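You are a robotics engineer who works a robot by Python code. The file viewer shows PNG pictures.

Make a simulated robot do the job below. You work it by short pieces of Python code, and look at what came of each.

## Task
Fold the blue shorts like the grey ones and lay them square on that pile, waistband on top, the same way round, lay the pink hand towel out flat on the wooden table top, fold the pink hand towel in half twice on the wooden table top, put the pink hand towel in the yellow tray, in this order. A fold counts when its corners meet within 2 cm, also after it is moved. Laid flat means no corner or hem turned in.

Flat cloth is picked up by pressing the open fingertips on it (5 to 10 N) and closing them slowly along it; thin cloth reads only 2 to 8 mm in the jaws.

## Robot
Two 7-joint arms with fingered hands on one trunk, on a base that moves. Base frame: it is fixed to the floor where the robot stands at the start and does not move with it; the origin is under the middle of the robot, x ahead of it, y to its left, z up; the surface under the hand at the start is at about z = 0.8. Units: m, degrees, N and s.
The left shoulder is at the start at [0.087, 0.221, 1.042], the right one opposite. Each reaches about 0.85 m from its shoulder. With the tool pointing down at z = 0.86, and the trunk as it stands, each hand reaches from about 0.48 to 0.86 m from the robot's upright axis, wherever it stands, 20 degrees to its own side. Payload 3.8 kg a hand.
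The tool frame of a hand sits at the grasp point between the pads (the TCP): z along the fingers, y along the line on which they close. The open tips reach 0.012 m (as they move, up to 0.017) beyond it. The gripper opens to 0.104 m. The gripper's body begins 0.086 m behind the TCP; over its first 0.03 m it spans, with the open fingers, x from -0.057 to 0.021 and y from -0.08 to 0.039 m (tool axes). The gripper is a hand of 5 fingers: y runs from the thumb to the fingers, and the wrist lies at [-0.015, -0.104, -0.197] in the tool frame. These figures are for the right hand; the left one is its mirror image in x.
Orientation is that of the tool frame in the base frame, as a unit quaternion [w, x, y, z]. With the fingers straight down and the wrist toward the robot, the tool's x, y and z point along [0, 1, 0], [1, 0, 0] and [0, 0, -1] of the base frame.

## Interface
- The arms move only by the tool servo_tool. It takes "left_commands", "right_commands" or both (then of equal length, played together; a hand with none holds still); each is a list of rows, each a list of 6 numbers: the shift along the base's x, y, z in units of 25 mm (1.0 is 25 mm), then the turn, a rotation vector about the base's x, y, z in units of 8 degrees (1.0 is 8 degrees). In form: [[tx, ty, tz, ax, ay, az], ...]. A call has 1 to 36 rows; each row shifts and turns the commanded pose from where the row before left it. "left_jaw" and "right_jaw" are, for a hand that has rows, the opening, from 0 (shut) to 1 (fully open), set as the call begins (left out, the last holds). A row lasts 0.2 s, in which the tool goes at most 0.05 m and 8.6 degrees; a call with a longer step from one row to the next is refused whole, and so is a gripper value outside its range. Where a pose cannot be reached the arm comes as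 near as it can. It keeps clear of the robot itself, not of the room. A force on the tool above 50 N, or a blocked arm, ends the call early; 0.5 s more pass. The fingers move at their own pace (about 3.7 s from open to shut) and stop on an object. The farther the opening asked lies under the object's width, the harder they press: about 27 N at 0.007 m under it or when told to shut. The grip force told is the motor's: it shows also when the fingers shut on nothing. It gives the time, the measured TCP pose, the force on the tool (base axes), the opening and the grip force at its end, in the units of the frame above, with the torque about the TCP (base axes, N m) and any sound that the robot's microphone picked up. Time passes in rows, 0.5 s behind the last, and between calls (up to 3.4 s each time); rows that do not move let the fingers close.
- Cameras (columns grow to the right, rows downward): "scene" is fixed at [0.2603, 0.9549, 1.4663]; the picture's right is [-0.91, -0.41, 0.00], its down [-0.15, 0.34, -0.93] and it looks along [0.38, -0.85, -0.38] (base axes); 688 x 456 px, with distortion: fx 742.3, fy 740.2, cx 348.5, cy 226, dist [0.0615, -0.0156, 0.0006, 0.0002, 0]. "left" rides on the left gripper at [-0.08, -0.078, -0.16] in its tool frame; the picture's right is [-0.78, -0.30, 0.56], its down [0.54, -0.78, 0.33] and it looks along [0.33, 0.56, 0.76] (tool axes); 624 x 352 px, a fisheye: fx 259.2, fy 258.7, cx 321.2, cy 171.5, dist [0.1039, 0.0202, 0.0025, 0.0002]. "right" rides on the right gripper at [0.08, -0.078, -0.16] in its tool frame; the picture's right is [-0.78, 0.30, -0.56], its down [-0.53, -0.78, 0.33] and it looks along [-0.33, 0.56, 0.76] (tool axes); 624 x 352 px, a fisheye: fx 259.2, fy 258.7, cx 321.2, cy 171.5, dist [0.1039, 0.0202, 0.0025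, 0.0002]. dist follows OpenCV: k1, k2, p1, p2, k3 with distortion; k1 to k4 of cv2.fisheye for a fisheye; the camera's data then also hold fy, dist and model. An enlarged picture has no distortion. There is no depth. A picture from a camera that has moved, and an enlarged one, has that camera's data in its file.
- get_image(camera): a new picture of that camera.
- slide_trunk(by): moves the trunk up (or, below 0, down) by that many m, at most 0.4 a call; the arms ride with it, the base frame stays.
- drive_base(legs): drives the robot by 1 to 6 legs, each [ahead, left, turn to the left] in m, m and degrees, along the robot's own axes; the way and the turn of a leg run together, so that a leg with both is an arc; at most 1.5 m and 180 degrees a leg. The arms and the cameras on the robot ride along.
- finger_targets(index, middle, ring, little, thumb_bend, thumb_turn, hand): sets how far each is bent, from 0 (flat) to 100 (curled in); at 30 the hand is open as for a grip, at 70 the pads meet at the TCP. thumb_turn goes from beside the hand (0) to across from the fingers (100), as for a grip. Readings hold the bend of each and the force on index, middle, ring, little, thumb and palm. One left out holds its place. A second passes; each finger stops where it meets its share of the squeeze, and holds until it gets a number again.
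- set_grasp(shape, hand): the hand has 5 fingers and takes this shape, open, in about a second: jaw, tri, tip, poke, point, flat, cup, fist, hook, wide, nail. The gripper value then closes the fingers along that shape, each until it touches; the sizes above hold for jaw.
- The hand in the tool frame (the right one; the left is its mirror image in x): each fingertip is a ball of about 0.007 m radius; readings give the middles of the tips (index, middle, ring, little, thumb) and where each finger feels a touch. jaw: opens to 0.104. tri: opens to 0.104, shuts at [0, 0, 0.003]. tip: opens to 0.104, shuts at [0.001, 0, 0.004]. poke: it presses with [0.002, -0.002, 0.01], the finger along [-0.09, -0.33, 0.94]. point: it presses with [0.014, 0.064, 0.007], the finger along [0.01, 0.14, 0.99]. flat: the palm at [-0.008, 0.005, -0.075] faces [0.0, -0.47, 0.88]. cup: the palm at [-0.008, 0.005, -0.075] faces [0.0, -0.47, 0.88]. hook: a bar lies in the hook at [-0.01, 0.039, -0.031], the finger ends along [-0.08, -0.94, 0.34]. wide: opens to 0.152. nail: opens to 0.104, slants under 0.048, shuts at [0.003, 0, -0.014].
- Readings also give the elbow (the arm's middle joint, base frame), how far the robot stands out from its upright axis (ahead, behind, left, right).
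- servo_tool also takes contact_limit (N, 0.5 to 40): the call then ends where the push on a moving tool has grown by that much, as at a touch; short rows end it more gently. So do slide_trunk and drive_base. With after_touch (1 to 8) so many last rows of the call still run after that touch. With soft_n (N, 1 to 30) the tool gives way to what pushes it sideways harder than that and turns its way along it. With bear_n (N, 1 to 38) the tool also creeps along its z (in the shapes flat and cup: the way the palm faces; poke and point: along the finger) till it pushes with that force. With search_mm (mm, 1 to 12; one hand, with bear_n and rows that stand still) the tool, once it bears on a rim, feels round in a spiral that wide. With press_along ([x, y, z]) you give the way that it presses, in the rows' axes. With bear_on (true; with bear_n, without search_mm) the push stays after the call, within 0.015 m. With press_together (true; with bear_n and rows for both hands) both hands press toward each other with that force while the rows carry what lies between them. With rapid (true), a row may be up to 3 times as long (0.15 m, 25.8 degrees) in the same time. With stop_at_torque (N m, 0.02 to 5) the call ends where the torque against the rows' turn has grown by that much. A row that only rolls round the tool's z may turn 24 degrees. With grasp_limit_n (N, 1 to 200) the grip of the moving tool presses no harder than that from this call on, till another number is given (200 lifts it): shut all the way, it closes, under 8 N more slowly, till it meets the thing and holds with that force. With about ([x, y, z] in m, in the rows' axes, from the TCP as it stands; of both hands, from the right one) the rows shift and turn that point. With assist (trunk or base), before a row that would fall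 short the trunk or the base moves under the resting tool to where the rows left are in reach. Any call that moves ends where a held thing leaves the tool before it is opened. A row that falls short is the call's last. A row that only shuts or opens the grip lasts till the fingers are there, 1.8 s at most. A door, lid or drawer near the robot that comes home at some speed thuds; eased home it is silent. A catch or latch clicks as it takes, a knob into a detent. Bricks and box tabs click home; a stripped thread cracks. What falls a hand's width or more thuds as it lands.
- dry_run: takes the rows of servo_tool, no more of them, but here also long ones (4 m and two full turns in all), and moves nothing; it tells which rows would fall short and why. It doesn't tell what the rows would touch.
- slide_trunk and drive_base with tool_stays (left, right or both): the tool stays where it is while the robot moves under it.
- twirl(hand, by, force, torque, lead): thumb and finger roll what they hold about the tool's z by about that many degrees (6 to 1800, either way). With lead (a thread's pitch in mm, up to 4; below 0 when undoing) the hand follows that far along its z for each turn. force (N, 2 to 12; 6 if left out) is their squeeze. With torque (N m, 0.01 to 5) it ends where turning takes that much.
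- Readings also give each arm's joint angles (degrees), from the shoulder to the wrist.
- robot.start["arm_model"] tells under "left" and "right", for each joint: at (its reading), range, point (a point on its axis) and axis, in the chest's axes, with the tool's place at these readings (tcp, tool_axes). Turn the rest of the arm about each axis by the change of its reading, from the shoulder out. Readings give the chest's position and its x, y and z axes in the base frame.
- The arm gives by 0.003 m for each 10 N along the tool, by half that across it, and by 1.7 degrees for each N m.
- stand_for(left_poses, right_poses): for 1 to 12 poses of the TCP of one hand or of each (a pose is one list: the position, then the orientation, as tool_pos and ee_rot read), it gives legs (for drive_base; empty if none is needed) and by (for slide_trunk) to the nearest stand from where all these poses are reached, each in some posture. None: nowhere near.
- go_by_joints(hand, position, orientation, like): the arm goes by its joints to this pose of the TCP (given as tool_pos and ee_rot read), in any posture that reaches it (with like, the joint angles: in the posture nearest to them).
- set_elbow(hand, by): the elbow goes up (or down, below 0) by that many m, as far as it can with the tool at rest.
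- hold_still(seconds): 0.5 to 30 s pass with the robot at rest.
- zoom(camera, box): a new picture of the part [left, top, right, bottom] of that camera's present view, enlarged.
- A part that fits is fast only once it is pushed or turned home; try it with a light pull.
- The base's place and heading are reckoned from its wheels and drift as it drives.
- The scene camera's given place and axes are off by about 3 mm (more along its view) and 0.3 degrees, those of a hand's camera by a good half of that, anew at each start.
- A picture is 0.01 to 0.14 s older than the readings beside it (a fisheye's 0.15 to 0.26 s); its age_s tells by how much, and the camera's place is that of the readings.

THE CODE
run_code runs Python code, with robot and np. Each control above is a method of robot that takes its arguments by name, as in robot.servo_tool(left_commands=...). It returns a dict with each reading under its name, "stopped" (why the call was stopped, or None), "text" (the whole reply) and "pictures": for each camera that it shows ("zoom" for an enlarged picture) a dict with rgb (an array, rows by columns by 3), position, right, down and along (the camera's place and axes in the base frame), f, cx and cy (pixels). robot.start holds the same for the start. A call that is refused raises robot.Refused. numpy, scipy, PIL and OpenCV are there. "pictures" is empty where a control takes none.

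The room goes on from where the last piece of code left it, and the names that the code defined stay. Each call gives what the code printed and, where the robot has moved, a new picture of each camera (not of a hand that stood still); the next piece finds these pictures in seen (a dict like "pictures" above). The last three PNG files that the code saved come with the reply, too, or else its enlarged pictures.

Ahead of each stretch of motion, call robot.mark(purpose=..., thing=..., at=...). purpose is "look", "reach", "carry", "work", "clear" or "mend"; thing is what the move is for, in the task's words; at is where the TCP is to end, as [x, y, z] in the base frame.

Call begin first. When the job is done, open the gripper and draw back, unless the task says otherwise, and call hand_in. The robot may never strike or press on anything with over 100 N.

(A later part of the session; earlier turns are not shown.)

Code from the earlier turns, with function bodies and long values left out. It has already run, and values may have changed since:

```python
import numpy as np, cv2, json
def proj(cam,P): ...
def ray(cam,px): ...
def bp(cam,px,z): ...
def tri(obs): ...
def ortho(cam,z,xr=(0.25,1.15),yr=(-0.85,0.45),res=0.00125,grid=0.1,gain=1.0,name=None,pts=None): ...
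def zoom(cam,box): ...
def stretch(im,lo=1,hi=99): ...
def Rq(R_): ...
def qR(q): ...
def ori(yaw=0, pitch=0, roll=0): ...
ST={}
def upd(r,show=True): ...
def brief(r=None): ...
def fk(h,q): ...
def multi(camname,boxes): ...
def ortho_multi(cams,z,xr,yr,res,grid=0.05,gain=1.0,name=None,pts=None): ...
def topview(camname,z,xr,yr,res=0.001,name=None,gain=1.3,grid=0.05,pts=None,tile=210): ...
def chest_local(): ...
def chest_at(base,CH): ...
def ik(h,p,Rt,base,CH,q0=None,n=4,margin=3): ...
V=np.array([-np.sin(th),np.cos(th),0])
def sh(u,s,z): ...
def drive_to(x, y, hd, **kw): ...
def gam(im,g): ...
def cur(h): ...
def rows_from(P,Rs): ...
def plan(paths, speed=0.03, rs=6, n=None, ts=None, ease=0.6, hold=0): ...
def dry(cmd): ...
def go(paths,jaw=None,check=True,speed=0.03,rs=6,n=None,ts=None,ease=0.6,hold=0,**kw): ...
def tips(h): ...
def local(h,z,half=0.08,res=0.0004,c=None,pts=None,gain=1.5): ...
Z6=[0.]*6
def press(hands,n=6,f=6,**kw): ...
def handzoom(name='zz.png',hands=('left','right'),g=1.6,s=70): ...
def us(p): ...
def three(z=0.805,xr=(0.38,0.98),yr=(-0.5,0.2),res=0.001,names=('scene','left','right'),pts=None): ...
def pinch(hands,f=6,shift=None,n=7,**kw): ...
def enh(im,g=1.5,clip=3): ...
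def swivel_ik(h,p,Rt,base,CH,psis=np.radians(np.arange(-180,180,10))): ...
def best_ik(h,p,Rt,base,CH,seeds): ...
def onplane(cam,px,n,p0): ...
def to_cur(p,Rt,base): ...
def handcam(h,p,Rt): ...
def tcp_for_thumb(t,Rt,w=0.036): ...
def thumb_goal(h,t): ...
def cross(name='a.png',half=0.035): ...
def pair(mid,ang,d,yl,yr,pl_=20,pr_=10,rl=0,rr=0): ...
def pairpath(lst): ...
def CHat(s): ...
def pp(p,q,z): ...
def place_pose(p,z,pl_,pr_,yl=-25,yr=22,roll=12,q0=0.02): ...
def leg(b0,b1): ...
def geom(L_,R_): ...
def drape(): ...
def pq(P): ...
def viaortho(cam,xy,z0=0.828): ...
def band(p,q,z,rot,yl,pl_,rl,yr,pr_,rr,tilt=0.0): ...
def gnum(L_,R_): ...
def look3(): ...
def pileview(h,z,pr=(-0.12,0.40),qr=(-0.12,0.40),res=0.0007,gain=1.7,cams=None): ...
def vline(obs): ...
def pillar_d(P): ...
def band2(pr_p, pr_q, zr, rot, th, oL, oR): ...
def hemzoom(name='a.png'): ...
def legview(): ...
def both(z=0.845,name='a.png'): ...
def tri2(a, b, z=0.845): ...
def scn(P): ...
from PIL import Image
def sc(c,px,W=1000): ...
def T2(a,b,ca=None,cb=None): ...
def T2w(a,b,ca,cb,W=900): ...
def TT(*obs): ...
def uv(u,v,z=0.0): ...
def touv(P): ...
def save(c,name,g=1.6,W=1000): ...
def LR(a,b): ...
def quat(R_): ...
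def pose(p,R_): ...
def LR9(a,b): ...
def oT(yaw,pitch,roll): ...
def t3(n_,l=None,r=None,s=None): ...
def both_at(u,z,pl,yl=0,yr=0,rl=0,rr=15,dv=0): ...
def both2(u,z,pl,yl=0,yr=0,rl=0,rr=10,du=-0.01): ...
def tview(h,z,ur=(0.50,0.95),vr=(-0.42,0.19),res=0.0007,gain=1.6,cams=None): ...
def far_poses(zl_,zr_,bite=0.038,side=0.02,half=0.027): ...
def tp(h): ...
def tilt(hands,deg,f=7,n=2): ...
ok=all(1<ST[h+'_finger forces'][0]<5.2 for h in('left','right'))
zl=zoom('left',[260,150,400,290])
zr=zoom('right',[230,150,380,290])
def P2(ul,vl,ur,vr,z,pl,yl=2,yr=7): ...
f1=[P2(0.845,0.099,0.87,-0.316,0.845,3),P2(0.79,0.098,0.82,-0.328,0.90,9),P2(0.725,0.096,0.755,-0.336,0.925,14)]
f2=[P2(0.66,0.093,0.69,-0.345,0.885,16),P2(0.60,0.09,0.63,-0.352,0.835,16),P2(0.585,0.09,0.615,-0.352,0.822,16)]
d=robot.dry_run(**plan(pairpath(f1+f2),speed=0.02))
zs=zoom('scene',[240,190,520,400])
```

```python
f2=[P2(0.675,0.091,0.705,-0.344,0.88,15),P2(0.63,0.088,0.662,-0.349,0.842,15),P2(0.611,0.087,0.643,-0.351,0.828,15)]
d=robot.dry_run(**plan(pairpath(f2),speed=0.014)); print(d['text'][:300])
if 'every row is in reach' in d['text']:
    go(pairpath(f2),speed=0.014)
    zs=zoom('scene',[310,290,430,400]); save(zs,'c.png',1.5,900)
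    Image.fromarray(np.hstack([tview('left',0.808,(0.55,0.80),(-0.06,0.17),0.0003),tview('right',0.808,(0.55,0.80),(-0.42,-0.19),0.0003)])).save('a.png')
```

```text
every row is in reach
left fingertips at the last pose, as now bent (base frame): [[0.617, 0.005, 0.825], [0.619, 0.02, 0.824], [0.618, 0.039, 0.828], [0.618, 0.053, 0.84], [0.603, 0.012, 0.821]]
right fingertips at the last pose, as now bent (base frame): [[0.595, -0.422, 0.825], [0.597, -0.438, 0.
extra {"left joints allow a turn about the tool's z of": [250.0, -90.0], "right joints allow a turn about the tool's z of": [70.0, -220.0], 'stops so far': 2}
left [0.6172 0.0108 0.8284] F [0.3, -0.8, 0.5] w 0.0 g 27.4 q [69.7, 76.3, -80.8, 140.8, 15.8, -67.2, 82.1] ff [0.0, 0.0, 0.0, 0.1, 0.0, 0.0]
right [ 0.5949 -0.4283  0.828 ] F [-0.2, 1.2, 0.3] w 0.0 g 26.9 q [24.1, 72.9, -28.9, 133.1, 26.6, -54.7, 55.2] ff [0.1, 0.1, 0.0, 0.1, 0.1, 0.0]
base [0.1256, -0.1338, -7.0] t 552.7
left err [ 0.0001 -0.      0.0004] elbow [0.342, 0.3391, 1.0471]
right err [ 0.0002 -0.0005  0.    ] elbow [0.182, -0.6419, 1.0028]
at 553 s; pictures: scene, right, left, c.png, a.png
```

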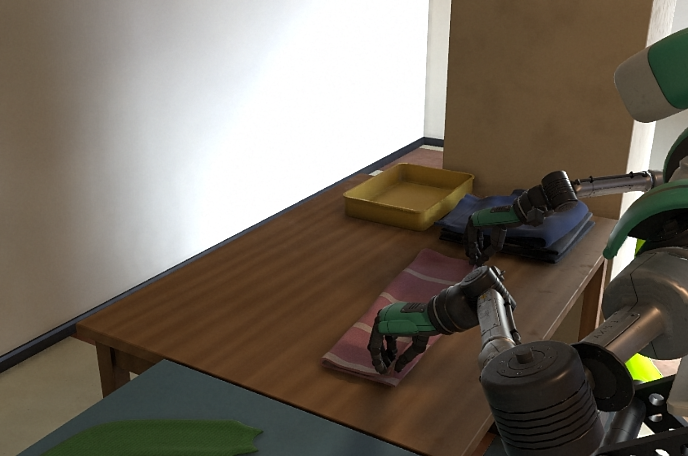

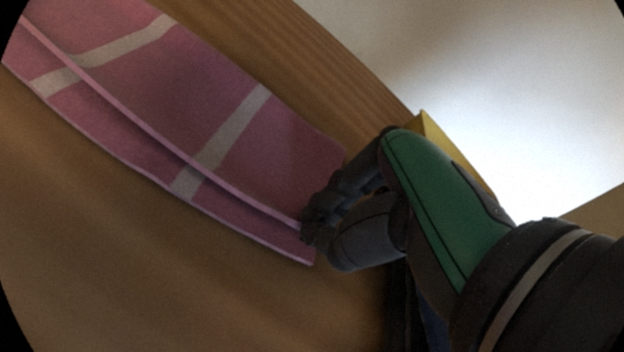

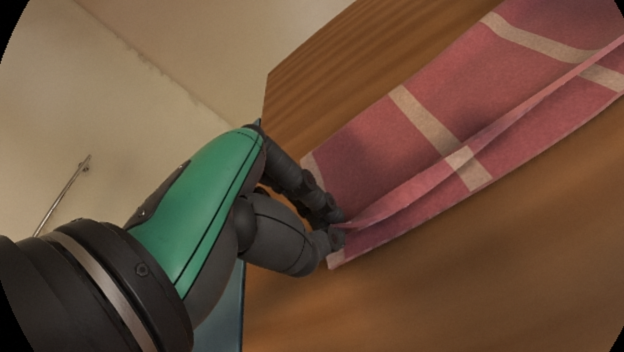

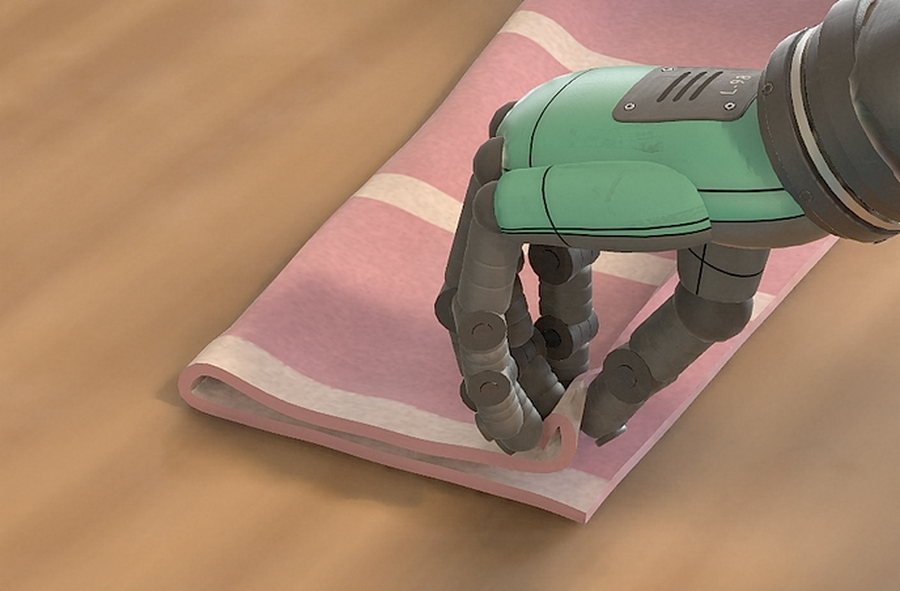

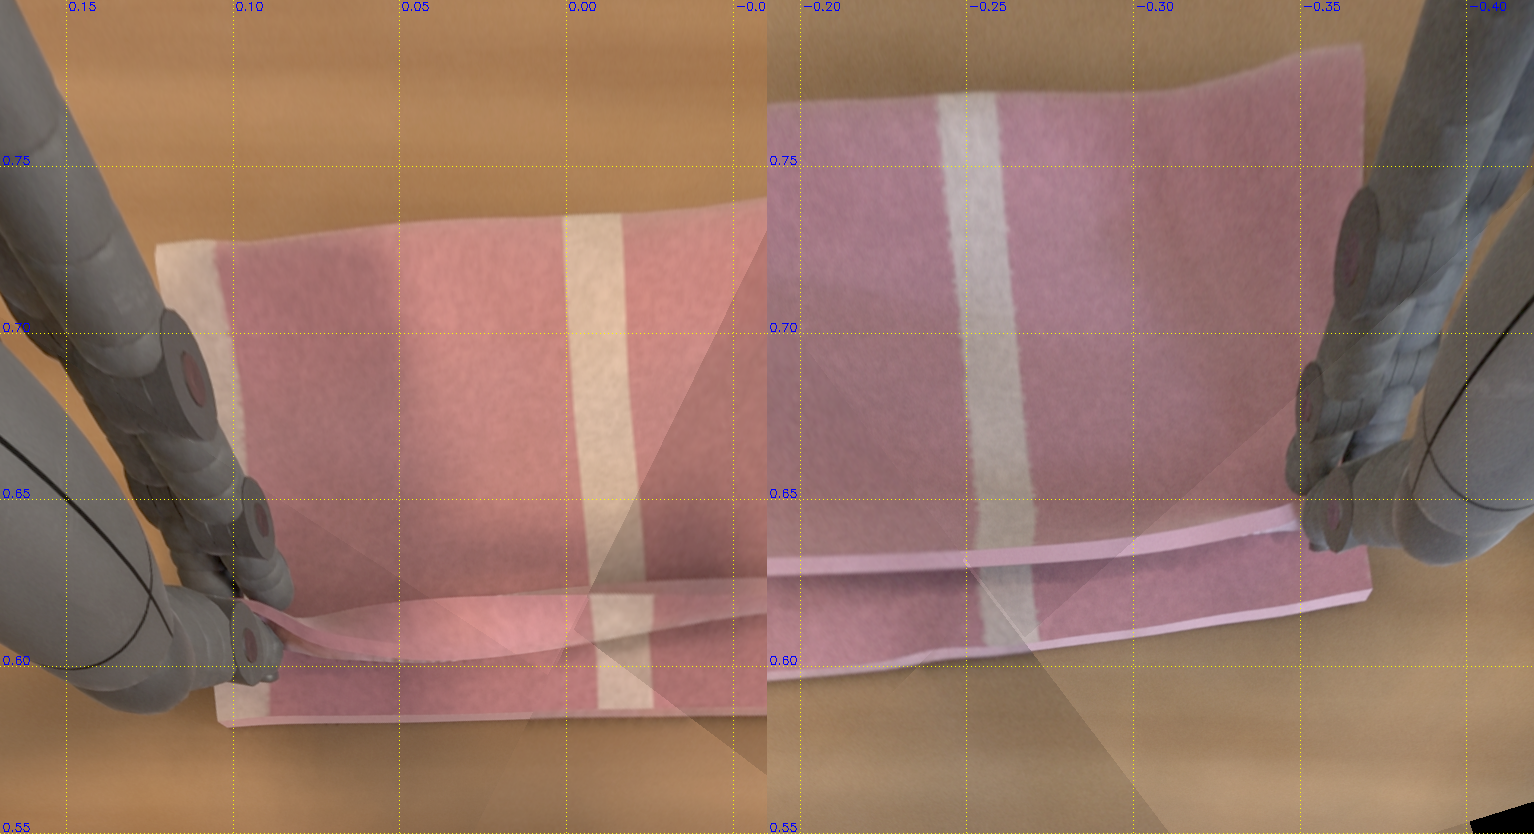

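```python
def onv(c,px,v):
    o=np.array(c['position']); d=bp(c,px,0.8)-o; t=(v-o@V)/(d@V); return o+t*d
pts=[(585,518),(400,466),(230,414),(190,400),(183,382),(200,369),(240,385),(330,420),(430,448),(520,464),(555,463),(570,440),(578,400),(584,375)]
for v in (0.112,0.116):
    P=np.array([onv(zs,sc(zs,p,900),v) for p in pts]); print(v,[(float(touv(p)[0]),round(float(p[2]),3)) for p in P], np.linalg.norm(np.diff(P,axis=0),axis=1).sum())
z1=zoom('scene',[400,225,500,295]); save(z1,'a.png',1.6,1000)
zr=zoom('right',[250,110,370,280]); save(zr,'b.png',1.7,800)
```

```text
0.112 [(0.578, 0.804), (0.639, 0.801), (0.698, 0.799), (0.713, 0.799), (0.715, 0.804), (0.709, 0.811), (0.695, 0.81), (0.663, 0.808), (0.629, 0.81), (0.599, 0.815), (0.588, 0.819), (0.583, 0.828), (0.581, 0.842), (0.579, 0.851)] 0.30605675554778006
0.116 [(0.576, 0.807), (0.637, 0.804), (0.696, 0.802), (0.71, 0.802), (0.712, 0.807), (0.706, 0.814), (0.692, 0.813), (0.661, 0.811), (0.627, 0.813), (0.597, 0.818), (0.586, 0.822), (0.581, 0.831), (0.579, 0.845), (0.577, 0.854)] 0.3046461127337747
at 553 s; pictures: a.png, b.png
```

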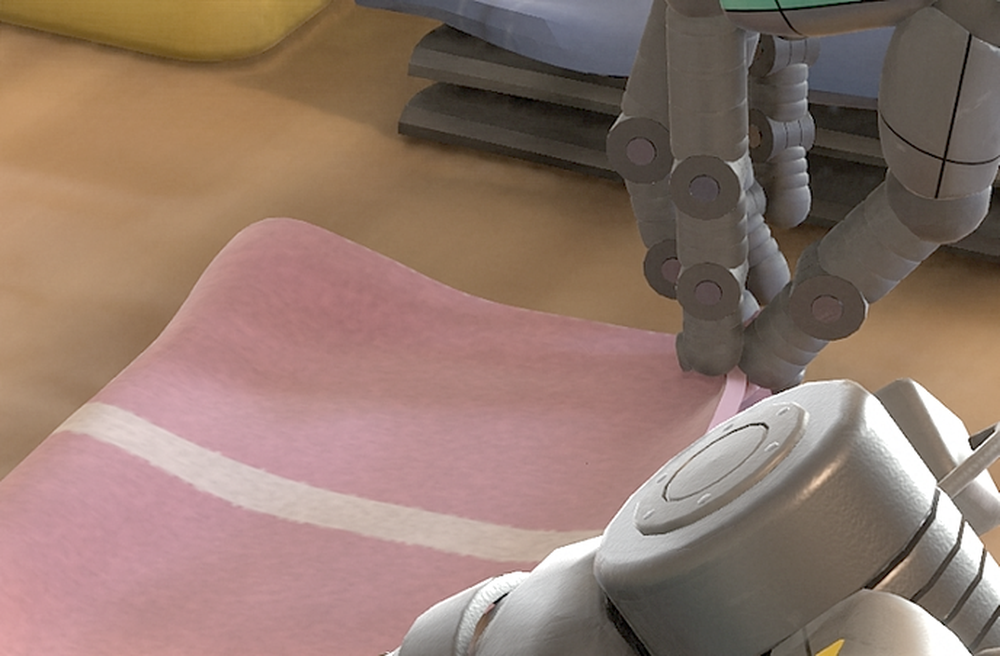

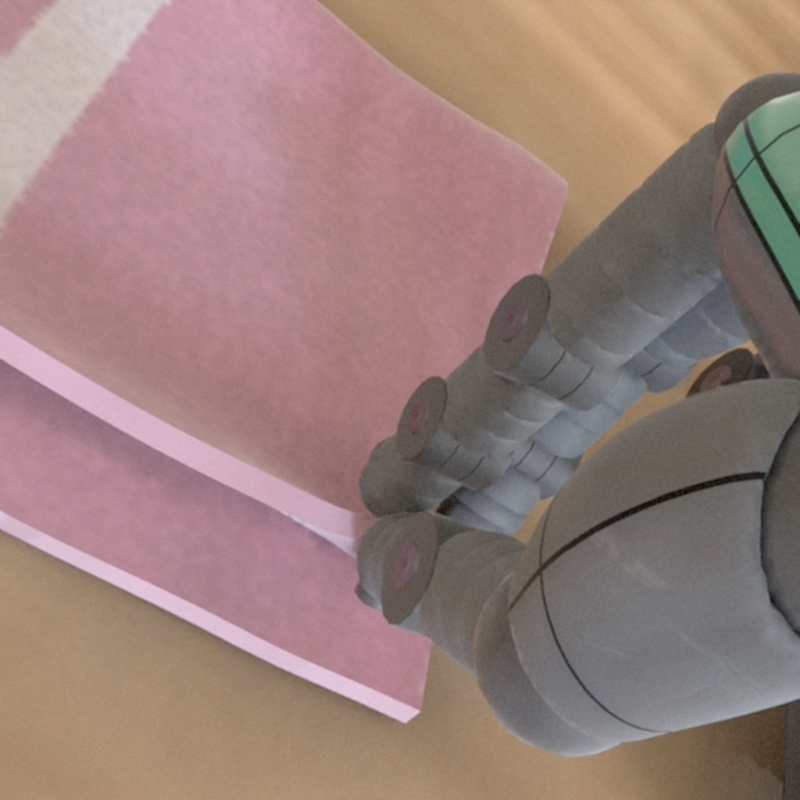

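```python
for v in(-0.355,-0.365):
    P=np.array([onv(z1,sc(z1,p,1000),v) for p in [(215,255),(245,226),(275,218),(330,230),(440,283),(550,313),(678,335),(738,378)]]); print(v,[(float(touv(p)[0]),round(float(p[2]),3)) for p in P])
print('tips',tp('right'))
for z in(0.815,0.825,0.835): print(touv(bp(zr,sc(zr,(566,183),800),z)),touv(bp(zr,sc(zr,(350,530),800),z)),touv(bp(zr,sc(zr,(150,420),800),z)))
print(touv(bp(zr,sc(zr,(419,710),800),0.805)))
```

```text
-0.355 [(0.763, 0.808), (0.756, 0.817), (0.749, 0.821), (0.735, 0.821), (0.707, 0.814), (0.68, 0.813), (0.649, 0.815), (0.635, 0.808)]
-0.365 [(0.768, 0.803), (0.761, 0.812), (0.753, 0.816), (0.739, 0.816), (0.711, 0.809), (0.684, 0.808), (0.653, 0.81), (0.638, 0.803)]
tips [(0.645, -0.346, 0.8258), (0.645, -0.361, 0.8244), (0.646, -0.379, 0.8283), (0.647, -0.393, 0.8402), (0.633, -0.352, 0.8234)]
[ 0.774 -0.364] [ 0.64  -0.345] [ 0.634 -0.307]
[ 0.756 -0.359] [ 0.631 -0.341] [ 0.626 -0.305]
[ 0.739 -0.353] [ 0.623 -0.337] [ 0.618 -0.304]
[ 0.626 -0.373]
at 553 s; pictures: none, as the robot has not moved
```

```python
go(pairpath([P2(0.614,0.087,0.641,-0.351,0.825,12)]),n=3)
robot.mark(purpose='clear',thing='pink hand towel',at=list(map(float,uv(0.61,0.087,0.88))))
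go(pairpath([P2(0.612,0.087,0.639,-0.351,0.829,12)]),n=6,hold=2,jaw=dict(left=0.55,right=0.55))
zs=zoom('scene',[310,290,430,400]); save(zs,'c.png',1.5,900)
Image.fromarray(np.hstack([tview('left',0.808,(0.55,0.80),(-0.06,0.17),0.0003),tview('right',0.808,(0.55,0.80),(-0.42,-0.19),0.0003)])).save('a.png')
```

```text
extra {"left joints allow a turn about the tool's z of": [240.0, -90.0], "right joints allow a turn about the tool's z of": [70.0, -220.0], 'stops so far': 2}
left [0.6202 0.0104 0.8259] F [0.1, -0.5, 0.4] w 0.0 g 26.9 q [70.9, 75.0, -79.9, 139.0, 21.3, -67.8, 79.4] ff [0.0, 0.0, 0.0, 0.1, 0.0, 0.0]
right [ 0.5932 -0.4272  0.825 ] F [-0.4, 0.9, 0.9] w 0.0 g 26.5 q [25.8, 72.0, -29.5, 132.3, 30.3, -56.7, 53.0] ff [0.0, 0.0, 0.0, 0.1, 0.0, 0.0]
base [0.1257, -0.1338, -7.0] t 553.7
left err [ 0.0002 -0.      0.0009] elbow [0.348, 0.3358, 1.0459]
right err [0.0005 0.0003 0.    ] elbow [0.186, -0.6411, 1.0001]
extra {'left_mean force': [-0.01, -0.27, 0.47], 'right_mean force': [-0.5, 0.15, -0.12], "left joints allow a turn about the tool's z of": [240.0, -90.0], "right joints allow a turn about the tool's z of": [70.0, -220.0], 'stops so far': 2}
left [0.6181 0.0113 0.8278] F [0.0, -0.4, 0.5] w 0.0564 g 0.1 q [71.1, 75.6, -79.5, 139.4, 22.4, -67.7, 79.1] ff [0.0, 0.0, 0.1, 0.0, 0.1, 0.0]
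right [ 0.5907 -0.4275  0.8282] F [-0.5, 0.1, -0.1] w 0.0564 g 0.0 q [25.6, 72.9, -29.0, 133.0, 30.8, -56.7, 53.3] ff [0.1, 0.0, 0.1, 0.0, 0.0, 0.0]
base [0.1256, -0.1338, -7.0] t 556.3
left err [ 0.      0.0006 -0.0012] elbow [0.3461, 0.3381, 1.0478]
right err [-0.     -0.0002 -0.0008] elbow [0.185, -0.6419, 1.0039]
at 556 s; pictures: scene, right, left, c.png, a.png
```

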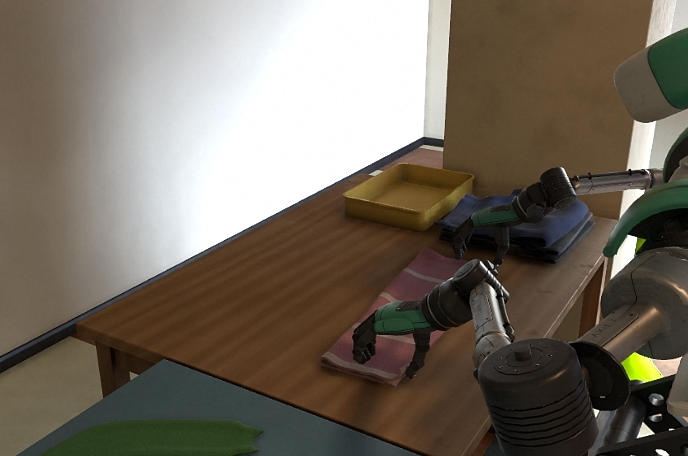

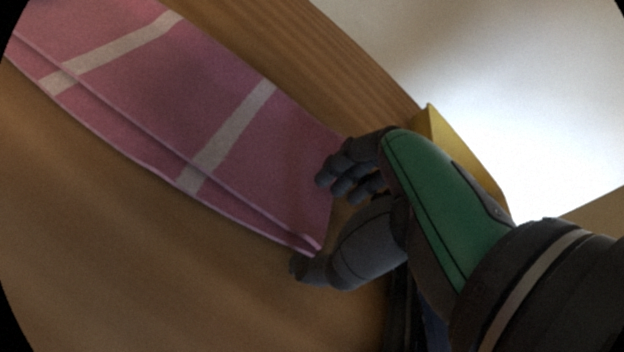

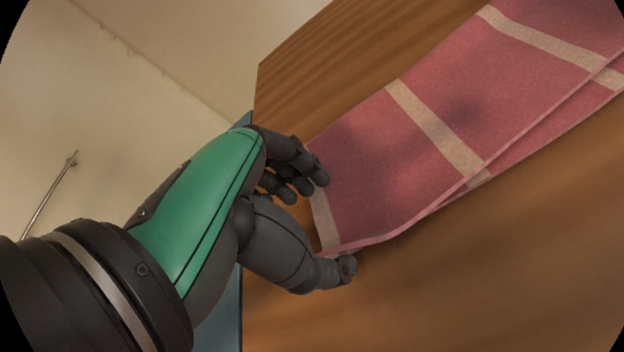

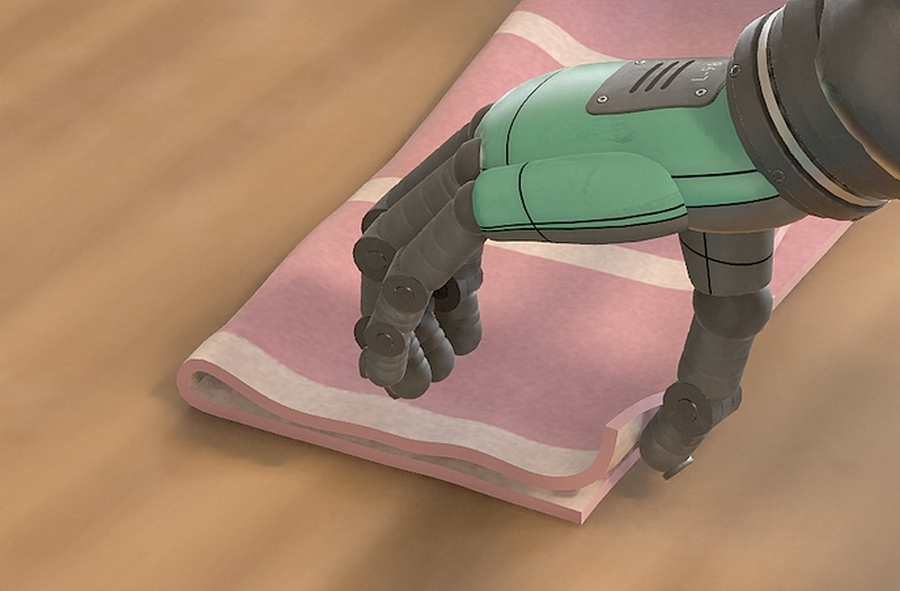

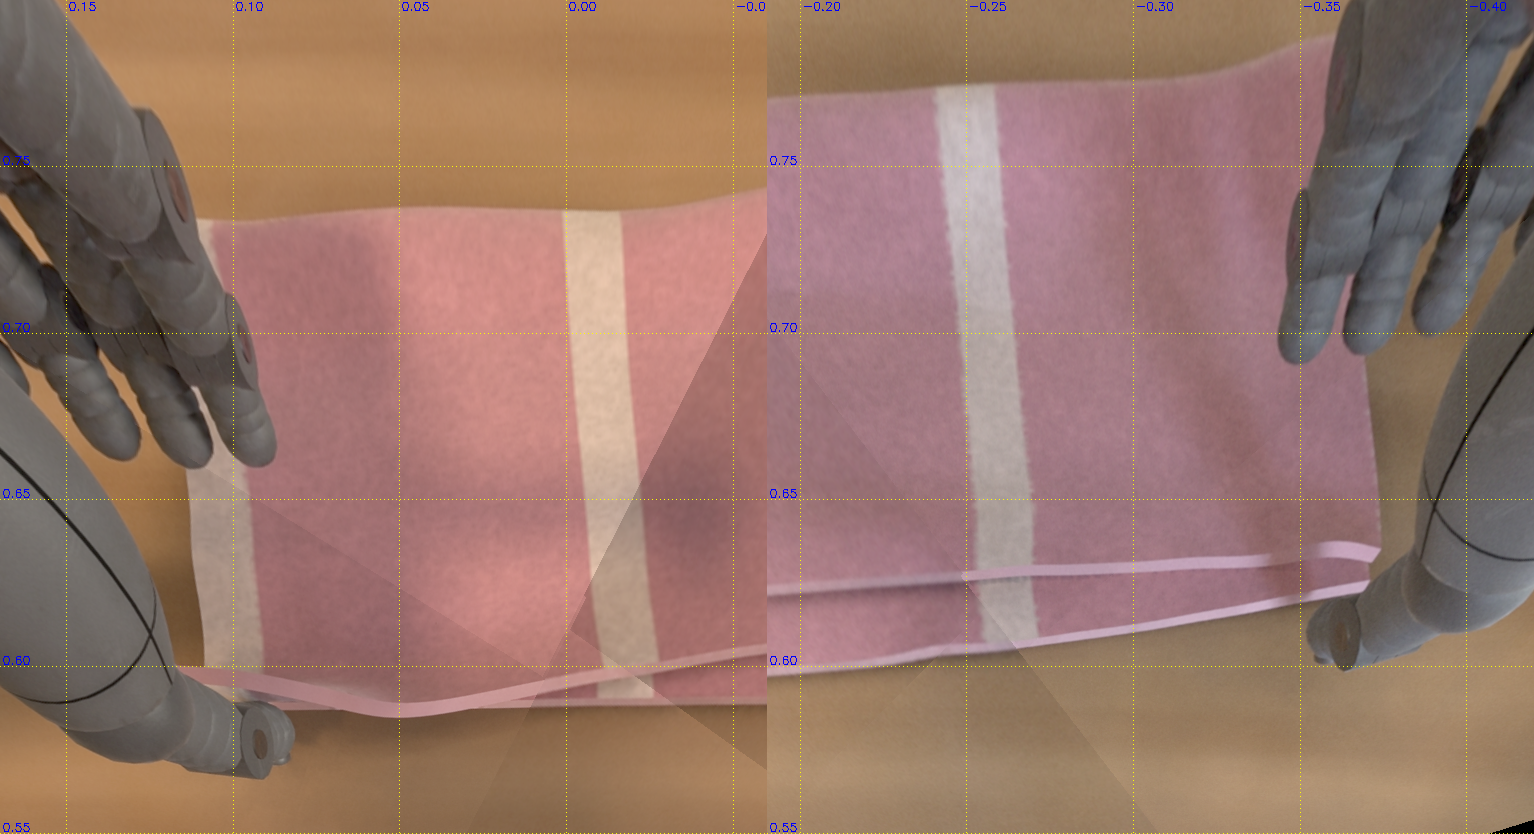

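```python
z2=zoom('scene',[365,355,415,395]); save(z2,'a.png',1.6,1000)
pts=[(581,517),(400,466),(230,413),(190,398),(183,378),(198,365),(240,384),(300,412),(400,436),(470,455),(520,476),(560,484),(590,476),(605,455),(610,427)]
for v in (0.112,):
    P=np.array([onv(zs,sc(zs,p,900),v) for p in pts]); print(v,[(float(touv(p)[0]),round(float(p[2]),3)) for p in P], np.cumsum(np.linalg.norm(np.diff(P,axis=0),axis=1)).round(3))
zl=zoom('left',[290,200,400,290]); save(zl,'b.png',1.7,900)
print(tp('left'))
```

```text
0.112 [(0.579, 0.804), (0.639, 0.801), (0.698, 0.799), (0.713, 0.8), (0.715, 0.806), (0.709, 0.812), (0.695, 0.81), (0.673, 0.808), (0.639, 0.811), (0.616, 0.812), (0.599, 0.811), (0.586, 0.813), (0.576, 0.819), (0.572, 0.827), (0.571, 0.837)] [0.06  0.119 0.134 0.14  0.149 0.164 0.185 0.22  0.243 0.26  0.273 0.284
 0.294 0.304]
[(0.647, 0.083, 0.8314), (0.648, 0.101, 0.831), (0.647, 0.116, 0.8356), (0.646, 0.132, 0.8465), (0.578, 0.087, 0.8182)]
at 556 s; pictures: a.png, b.png
```

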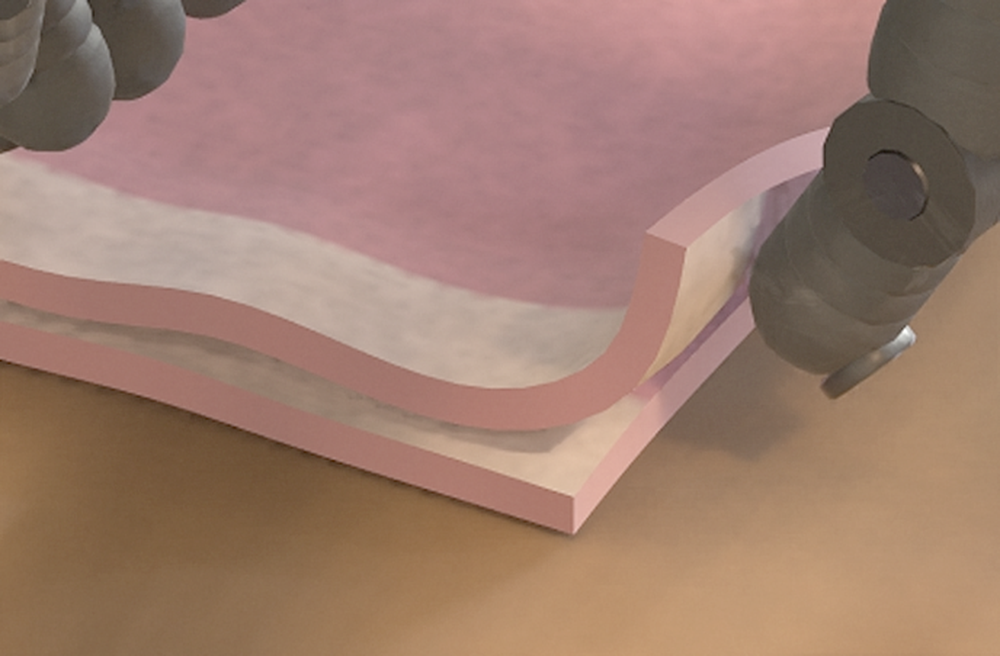

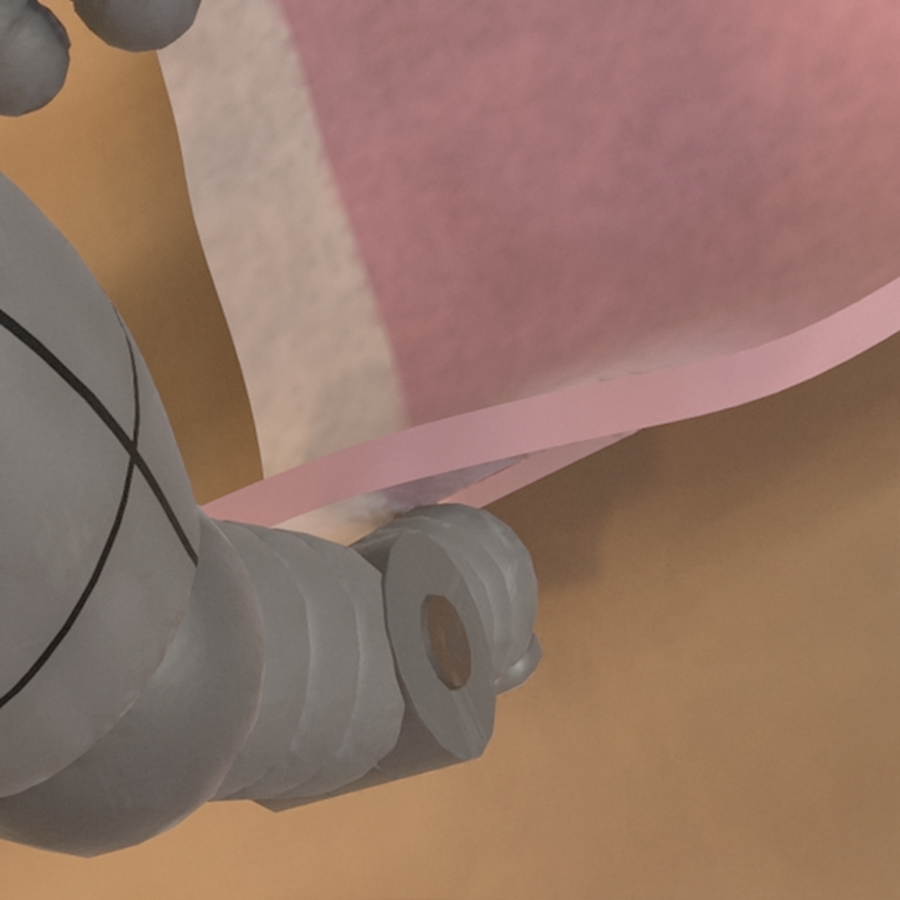

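```python
robot.mark(purpose='mend',thing='pink hand towel (left corner of first fold)',at=list(map(float,uv(0.605,0.087,0.825))))
paths=dict(left=[(uv(0.597,0.087,0.826),oT(2,8,0))])
d=robot.dry_run(**plan(paths,n=8)); print(d['text'][:200])
if 'every row is in reach' in d['text']:
    go(paths,n=8,hold=3,jaw=dict(left=0.0),ease=0)
    if ST['left_grasp_force']<20: upd(robot.servo_tool(left_commands=[Z6]*2,left_jaw=0.0))
    z2=zoom('scene',[355,345,420,395]); save(z2,'a.png',1.6,800)
    zl=zoom('left',[290,180,400,290]); save(zl,'b.png',1.7,700)
    go(dict(left=[(uv(0.63,0.083,0.87),oT(2,10,0)),(uv(0.70,0.068,0.92),oT(0,10,0))]),speed=0.018)
    zs=zoom('scene',[290,230,500,400]); save(zs,'c.png',1.5,1000)
```

```text
every row is in reach
left fingertips at the last pose, as now bent (base frame): [[0.637, 0.003, 0.827], [0.64, 0.02, 0.827], [0.64, 0.036, 0.831], [0.642, 0.052, 0.843], [0.567, 0.015, 0.818]]
extra {'left_mean force': [-0.09, 0.29, 0.28], 'right_mean force': [-0.45, 0.16, -0.11], "left joints allow a turn about the tool's z of": [240.0, -90.0], 'stops so far': 2}
left [0.6026 0.0121 0.8268] F [-0.1, 0.2, 0.5] w 0.0 g 24.1 q [71.6, 76.0, -78.6, 140.6, 28.0, -69.8, 77.4] ff [0.0, 0.0, 0.0, 0.0, 0.0, 0.0]
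right [ 0.5907 -0.4275  0.8282] F [-0.5, 0.2, -0.1] w 0.0564 g 0.0 q [25.6, 72.9, -29.0, 133.0, 30.8, -56.7, 53.3] ff [0.0, 0.0, 0.0, 0.1, 0.0, 0.0]
base [0.1256, -0.1338, -7.0] t 559.0
left err [-0.0006 -0.0004  0.0008] elbow [0.345, 0.339, 1.0498]
extra {"left joints allow a turn about the tool's z of": [220.0, -110.0], 'stops so far': 2}
left [ 0.703  -0.0191  0.9198] F [-0.1, -0.1, -0.3] w 0.0 g 26.6 q [85.5, 61.9, -72.0, 122.8, 44.3, -73.8, 62.8] ff [0.1, 0.0, 0.1, 0.0, 0.0, 0.0]
right [ 0.5909 -0.4276  0.8281] F [-0.4, 0.2, -0.1] w 0.0564 g 0.0 q [25.6, 72.9, -29.0, 133.0, 30.8, -56.7, 53.4] ff [0.0, 0.1, 0.0, 0.0, 0.0, 0.1]
base [0.1256, -0.1338, -7.0] t 561.8
left err [-0.     -0.0001 -0.0002] elbow [0.411, 0.2979, 1.0581]
at 562 s; pictures: scene, left, a.png, b.png, c.png
```

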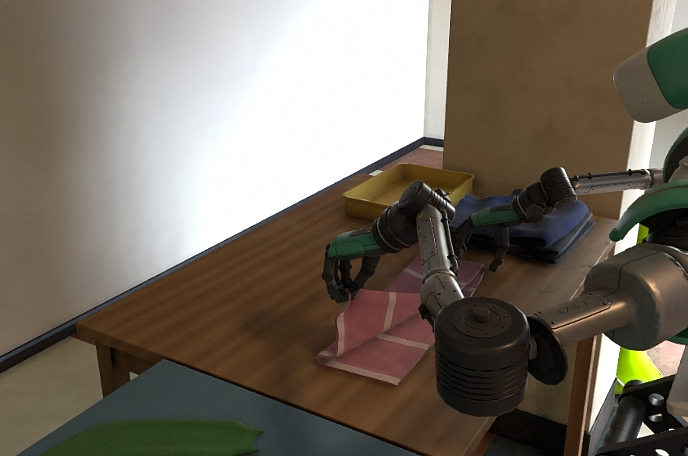

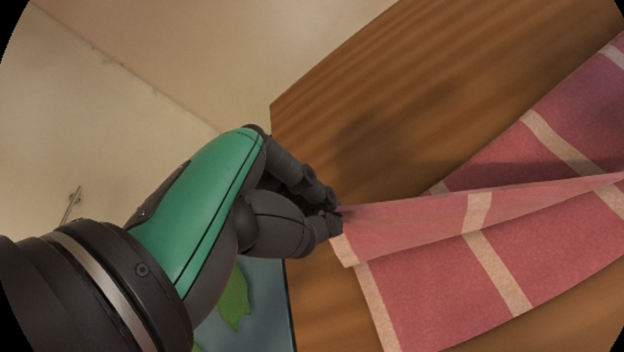

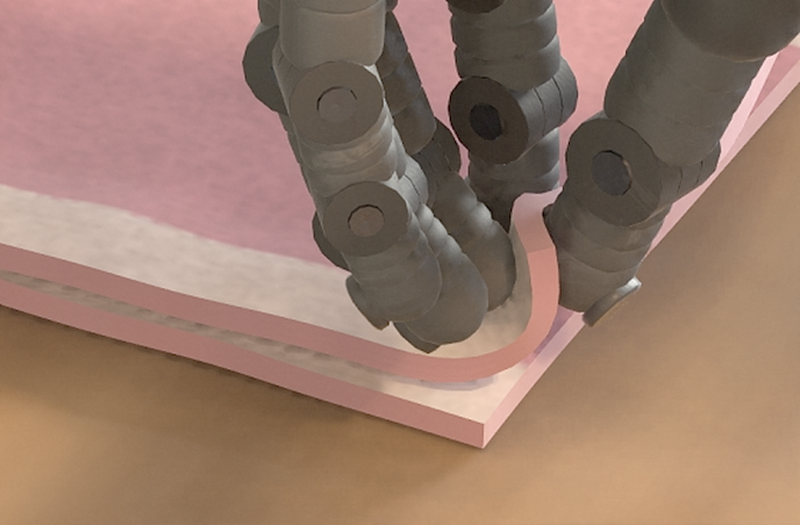

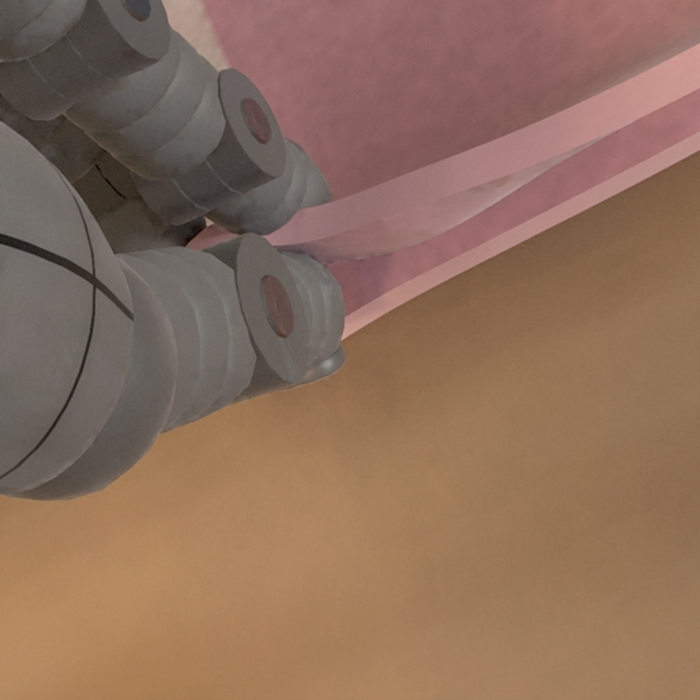

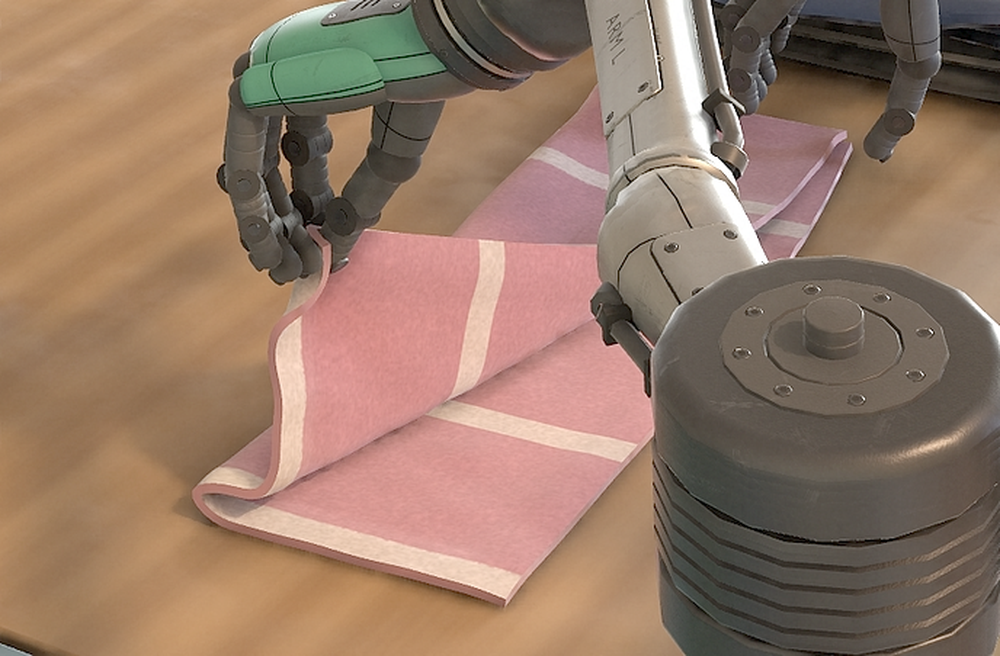

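```python
def trace(c,pts,W,v=0.112):
    P=np.array([onv(c,sc(c,p,W),v) for p in pts]); print([(float(touv(p)[0]),round(float(p[2]),3)) for p in P], np.cumsum(np.linalg.norm(np.diff(P,axis=0),axis=1)).round(3))
trace(zs,[(504,601),(350,558),(225,524),(203,507),(196,490),(210,488),(250,493),(270,480)],1000)
trace(z2,[(484,433),(250,375),(0,300)],800)
trace(z2,[(0,257),(200,310),(400,362),(480,368),(525,345),(545,300),(540,245)],800)
```

```text
[(0.576, 0.806), (0.647, 0.802), (0.709, 0.798), (0.72, 0.803), (0.723, 0.81), (0.716, 0.814), (0.696, 0.818), (0.686, 0.827)] [0.071 0.133 0.145 0.153 0.16  0.181 0.194]
[(0.577, 0.804), (0.616, 0.801), (0.66, 0.799)] [0.039 0.083]
[(0.66, 0.807), (0.625, 0.809), (0.591, 0.812), (0.578, 0.815), (0.571, 0.822), (0.568, 0.83), (0.569, 0.839)] [0.035 0.069 0.082 0.092 0.101 0.11 ]
at 562 s; pictures: none, as the robot has not moved
```

```python
go(dict(left=[(uv(0.665,0.079,0.878),oT(2,10,0)),(uv(0.63,0.086,0.842),oT(2,9,0)),(uv(0.616,0.087,0.827),oT(2,8,0))]),speed=0.015)
zs=zoom('scene',[310,320,420,400]); save(zs,'a.png',1.5,1000)
```

```text
extra {"left joints allow a turn about the tool's z of": [230.0, -100.0], 'stops so far': 2}
left [0.6224 0.0102 0.8273] F [0.2, 0.3, 0.8] w 0.0 g 26.7 q [72.0, 73.9, -77.4, 136.8, 29.5, -68.5, 75.0] ff [0.1, 0.0, 0.0, 0.0, 0.1, 0.1]
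right [ 0.5907 -0.4276  0.8282] F [-0.4, 0.1, 0.0] w 0.0564 g 0.1 q [25.6, 72.9, -29.0, 133.0, 30.8, -56.7, 53.3] ff [0.0, 0.0, 0.0, 0.0, 0.0, 0.0]
base [0.1256, -0.1338, -7.0] t 565.0
left err [0.0004 0.     0.0003] elbow [0.3542, 0.3341, 1.0461]
at 565 s; pictures: scene, left, a.png
```

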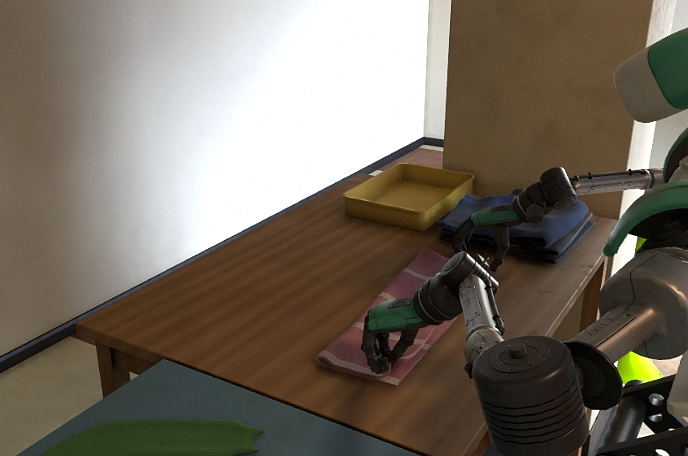

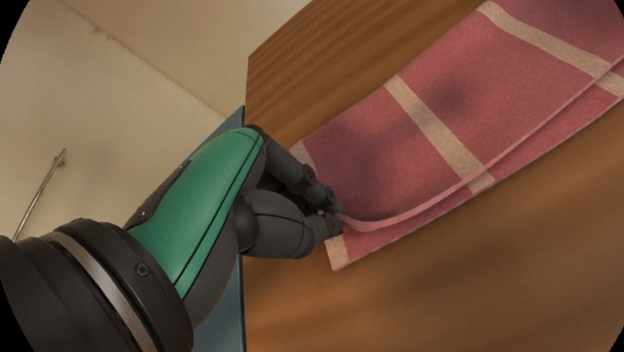

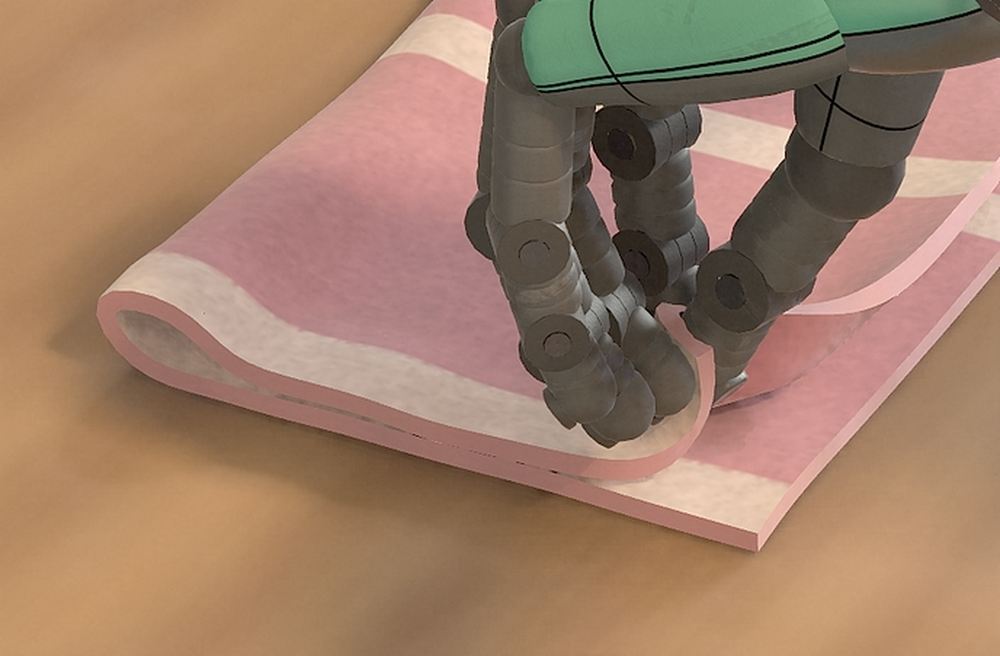

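```python
robot.mark(purpose='clear',thing='pink hand towel',at=list(map(float,uv(0.62,0.10,0.90))))
go(dict(left=[(uv(0.616,0.087,0.83),oT(2,8,0))]),n=5,hold=1,jaw=dict(left=0.6))
print(ST['left_grasp_force'])
paths=dict(left=[(uv(0.607,0.088,0.86),oT(0,6,0)),(uv(0.635,0.10,0.90),oT(-15,4,0))],right=[(uv(0.645,-0.351,0.86),oT(7,10,0)),(uv(0.66,-0.35,0.91),oT(7,8,0))])
d=robot.dry_run(**plan(paths,speed=0.02)); print(d['text'][:200])
if 'every row is in reach' in d['text']: go(paths,speed=0.02)
zs=zoom('scene',[300,230,500,400]); save(zs,'c.png',1.5,1100)
Image.fromarray(np.hstack([tview('left',0.808,(0.55,0.80),(-0.15,0.17),0.0004),tview('right',0.808,(0.55,0.80),(-0.42,-0.10),0.0004)])).save('a.png')
```

```text
extra {"left joints allow a turn about the tool's z of": [230.0, -100.0], 'stops so far': 2}
left [0.6222 0.011  0.8294] F [0.1, 0.0, 0.7] w 0.0621 g 0.0 q [72.2, 74.1, -77.2, 137.0, 30.0, -68.6, 74.8] ff [0.1, 0.0, 0.1, 0.0, 0.0, 0.0]
right [ 0.5907 -0.4275  0.8282] F [-0.5, 0.2, 0.0] w 0.0564 g 0.0 q [25.6, 72.9, -29.0, 133.0, 30.8, -56.7, 53.3] ff [0.0, 0.0, 0.0, 0.0, 0.0, 0.1]
base [0.1256, -0.1338, -7.0] t 567.2
left err [ 0.0002  0.0008 -0.0006] elbow [0.353, 0.3341, 1.0469]
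0.0
every row is in reach
left fingertips at the last pose, as now bent (base frame): [[0.675, 0.0, 0.899], [0.682, 0.016, 0.899], [0.688, 0.031, 0.902], [0.695, 0.045, 0.915], [0.606, 0.035, 0.894]]
righ
extra {"left joints allow a turn about the tool's z of": [210.0, -130.0], "right joints allow a turn about the tool's z of": [120.0, -210.0], 'stops so far': 2}
left [0.6424 0.0203 0.9001] F [0.2, 0.4, 0.2] w 0.0621 g 0.1 q [80.5, 78.0, -68.6, 130.5, 60.6, -61.4, 43.3] ff [0.1, 0.1, 0.0, 0.0, 0.0, 0.0]
right [ 0.6116 -0.4283  0.9107] F [-0.2, 0.2, -0.2] w 0.0564 g 0.0 q [43.6, 65.4, -27.1, 129.2, 48.2, -74.4, 42.0] ff [0.0, 0.1, 0.1, 0.1, 0.0, 0.0]
base [0.1256, -0.1338, -7.0] t 569.1
left err [-0.0001 -0.0004  0.0001] elbow [0.3429, 0.342, 1.073]
right err [-0.0001  0.0006  0.0007] elbow [0.2301, -0.633, 0.9951]
at 569 s; pictures: scene, right, left, c.png, a.png
```

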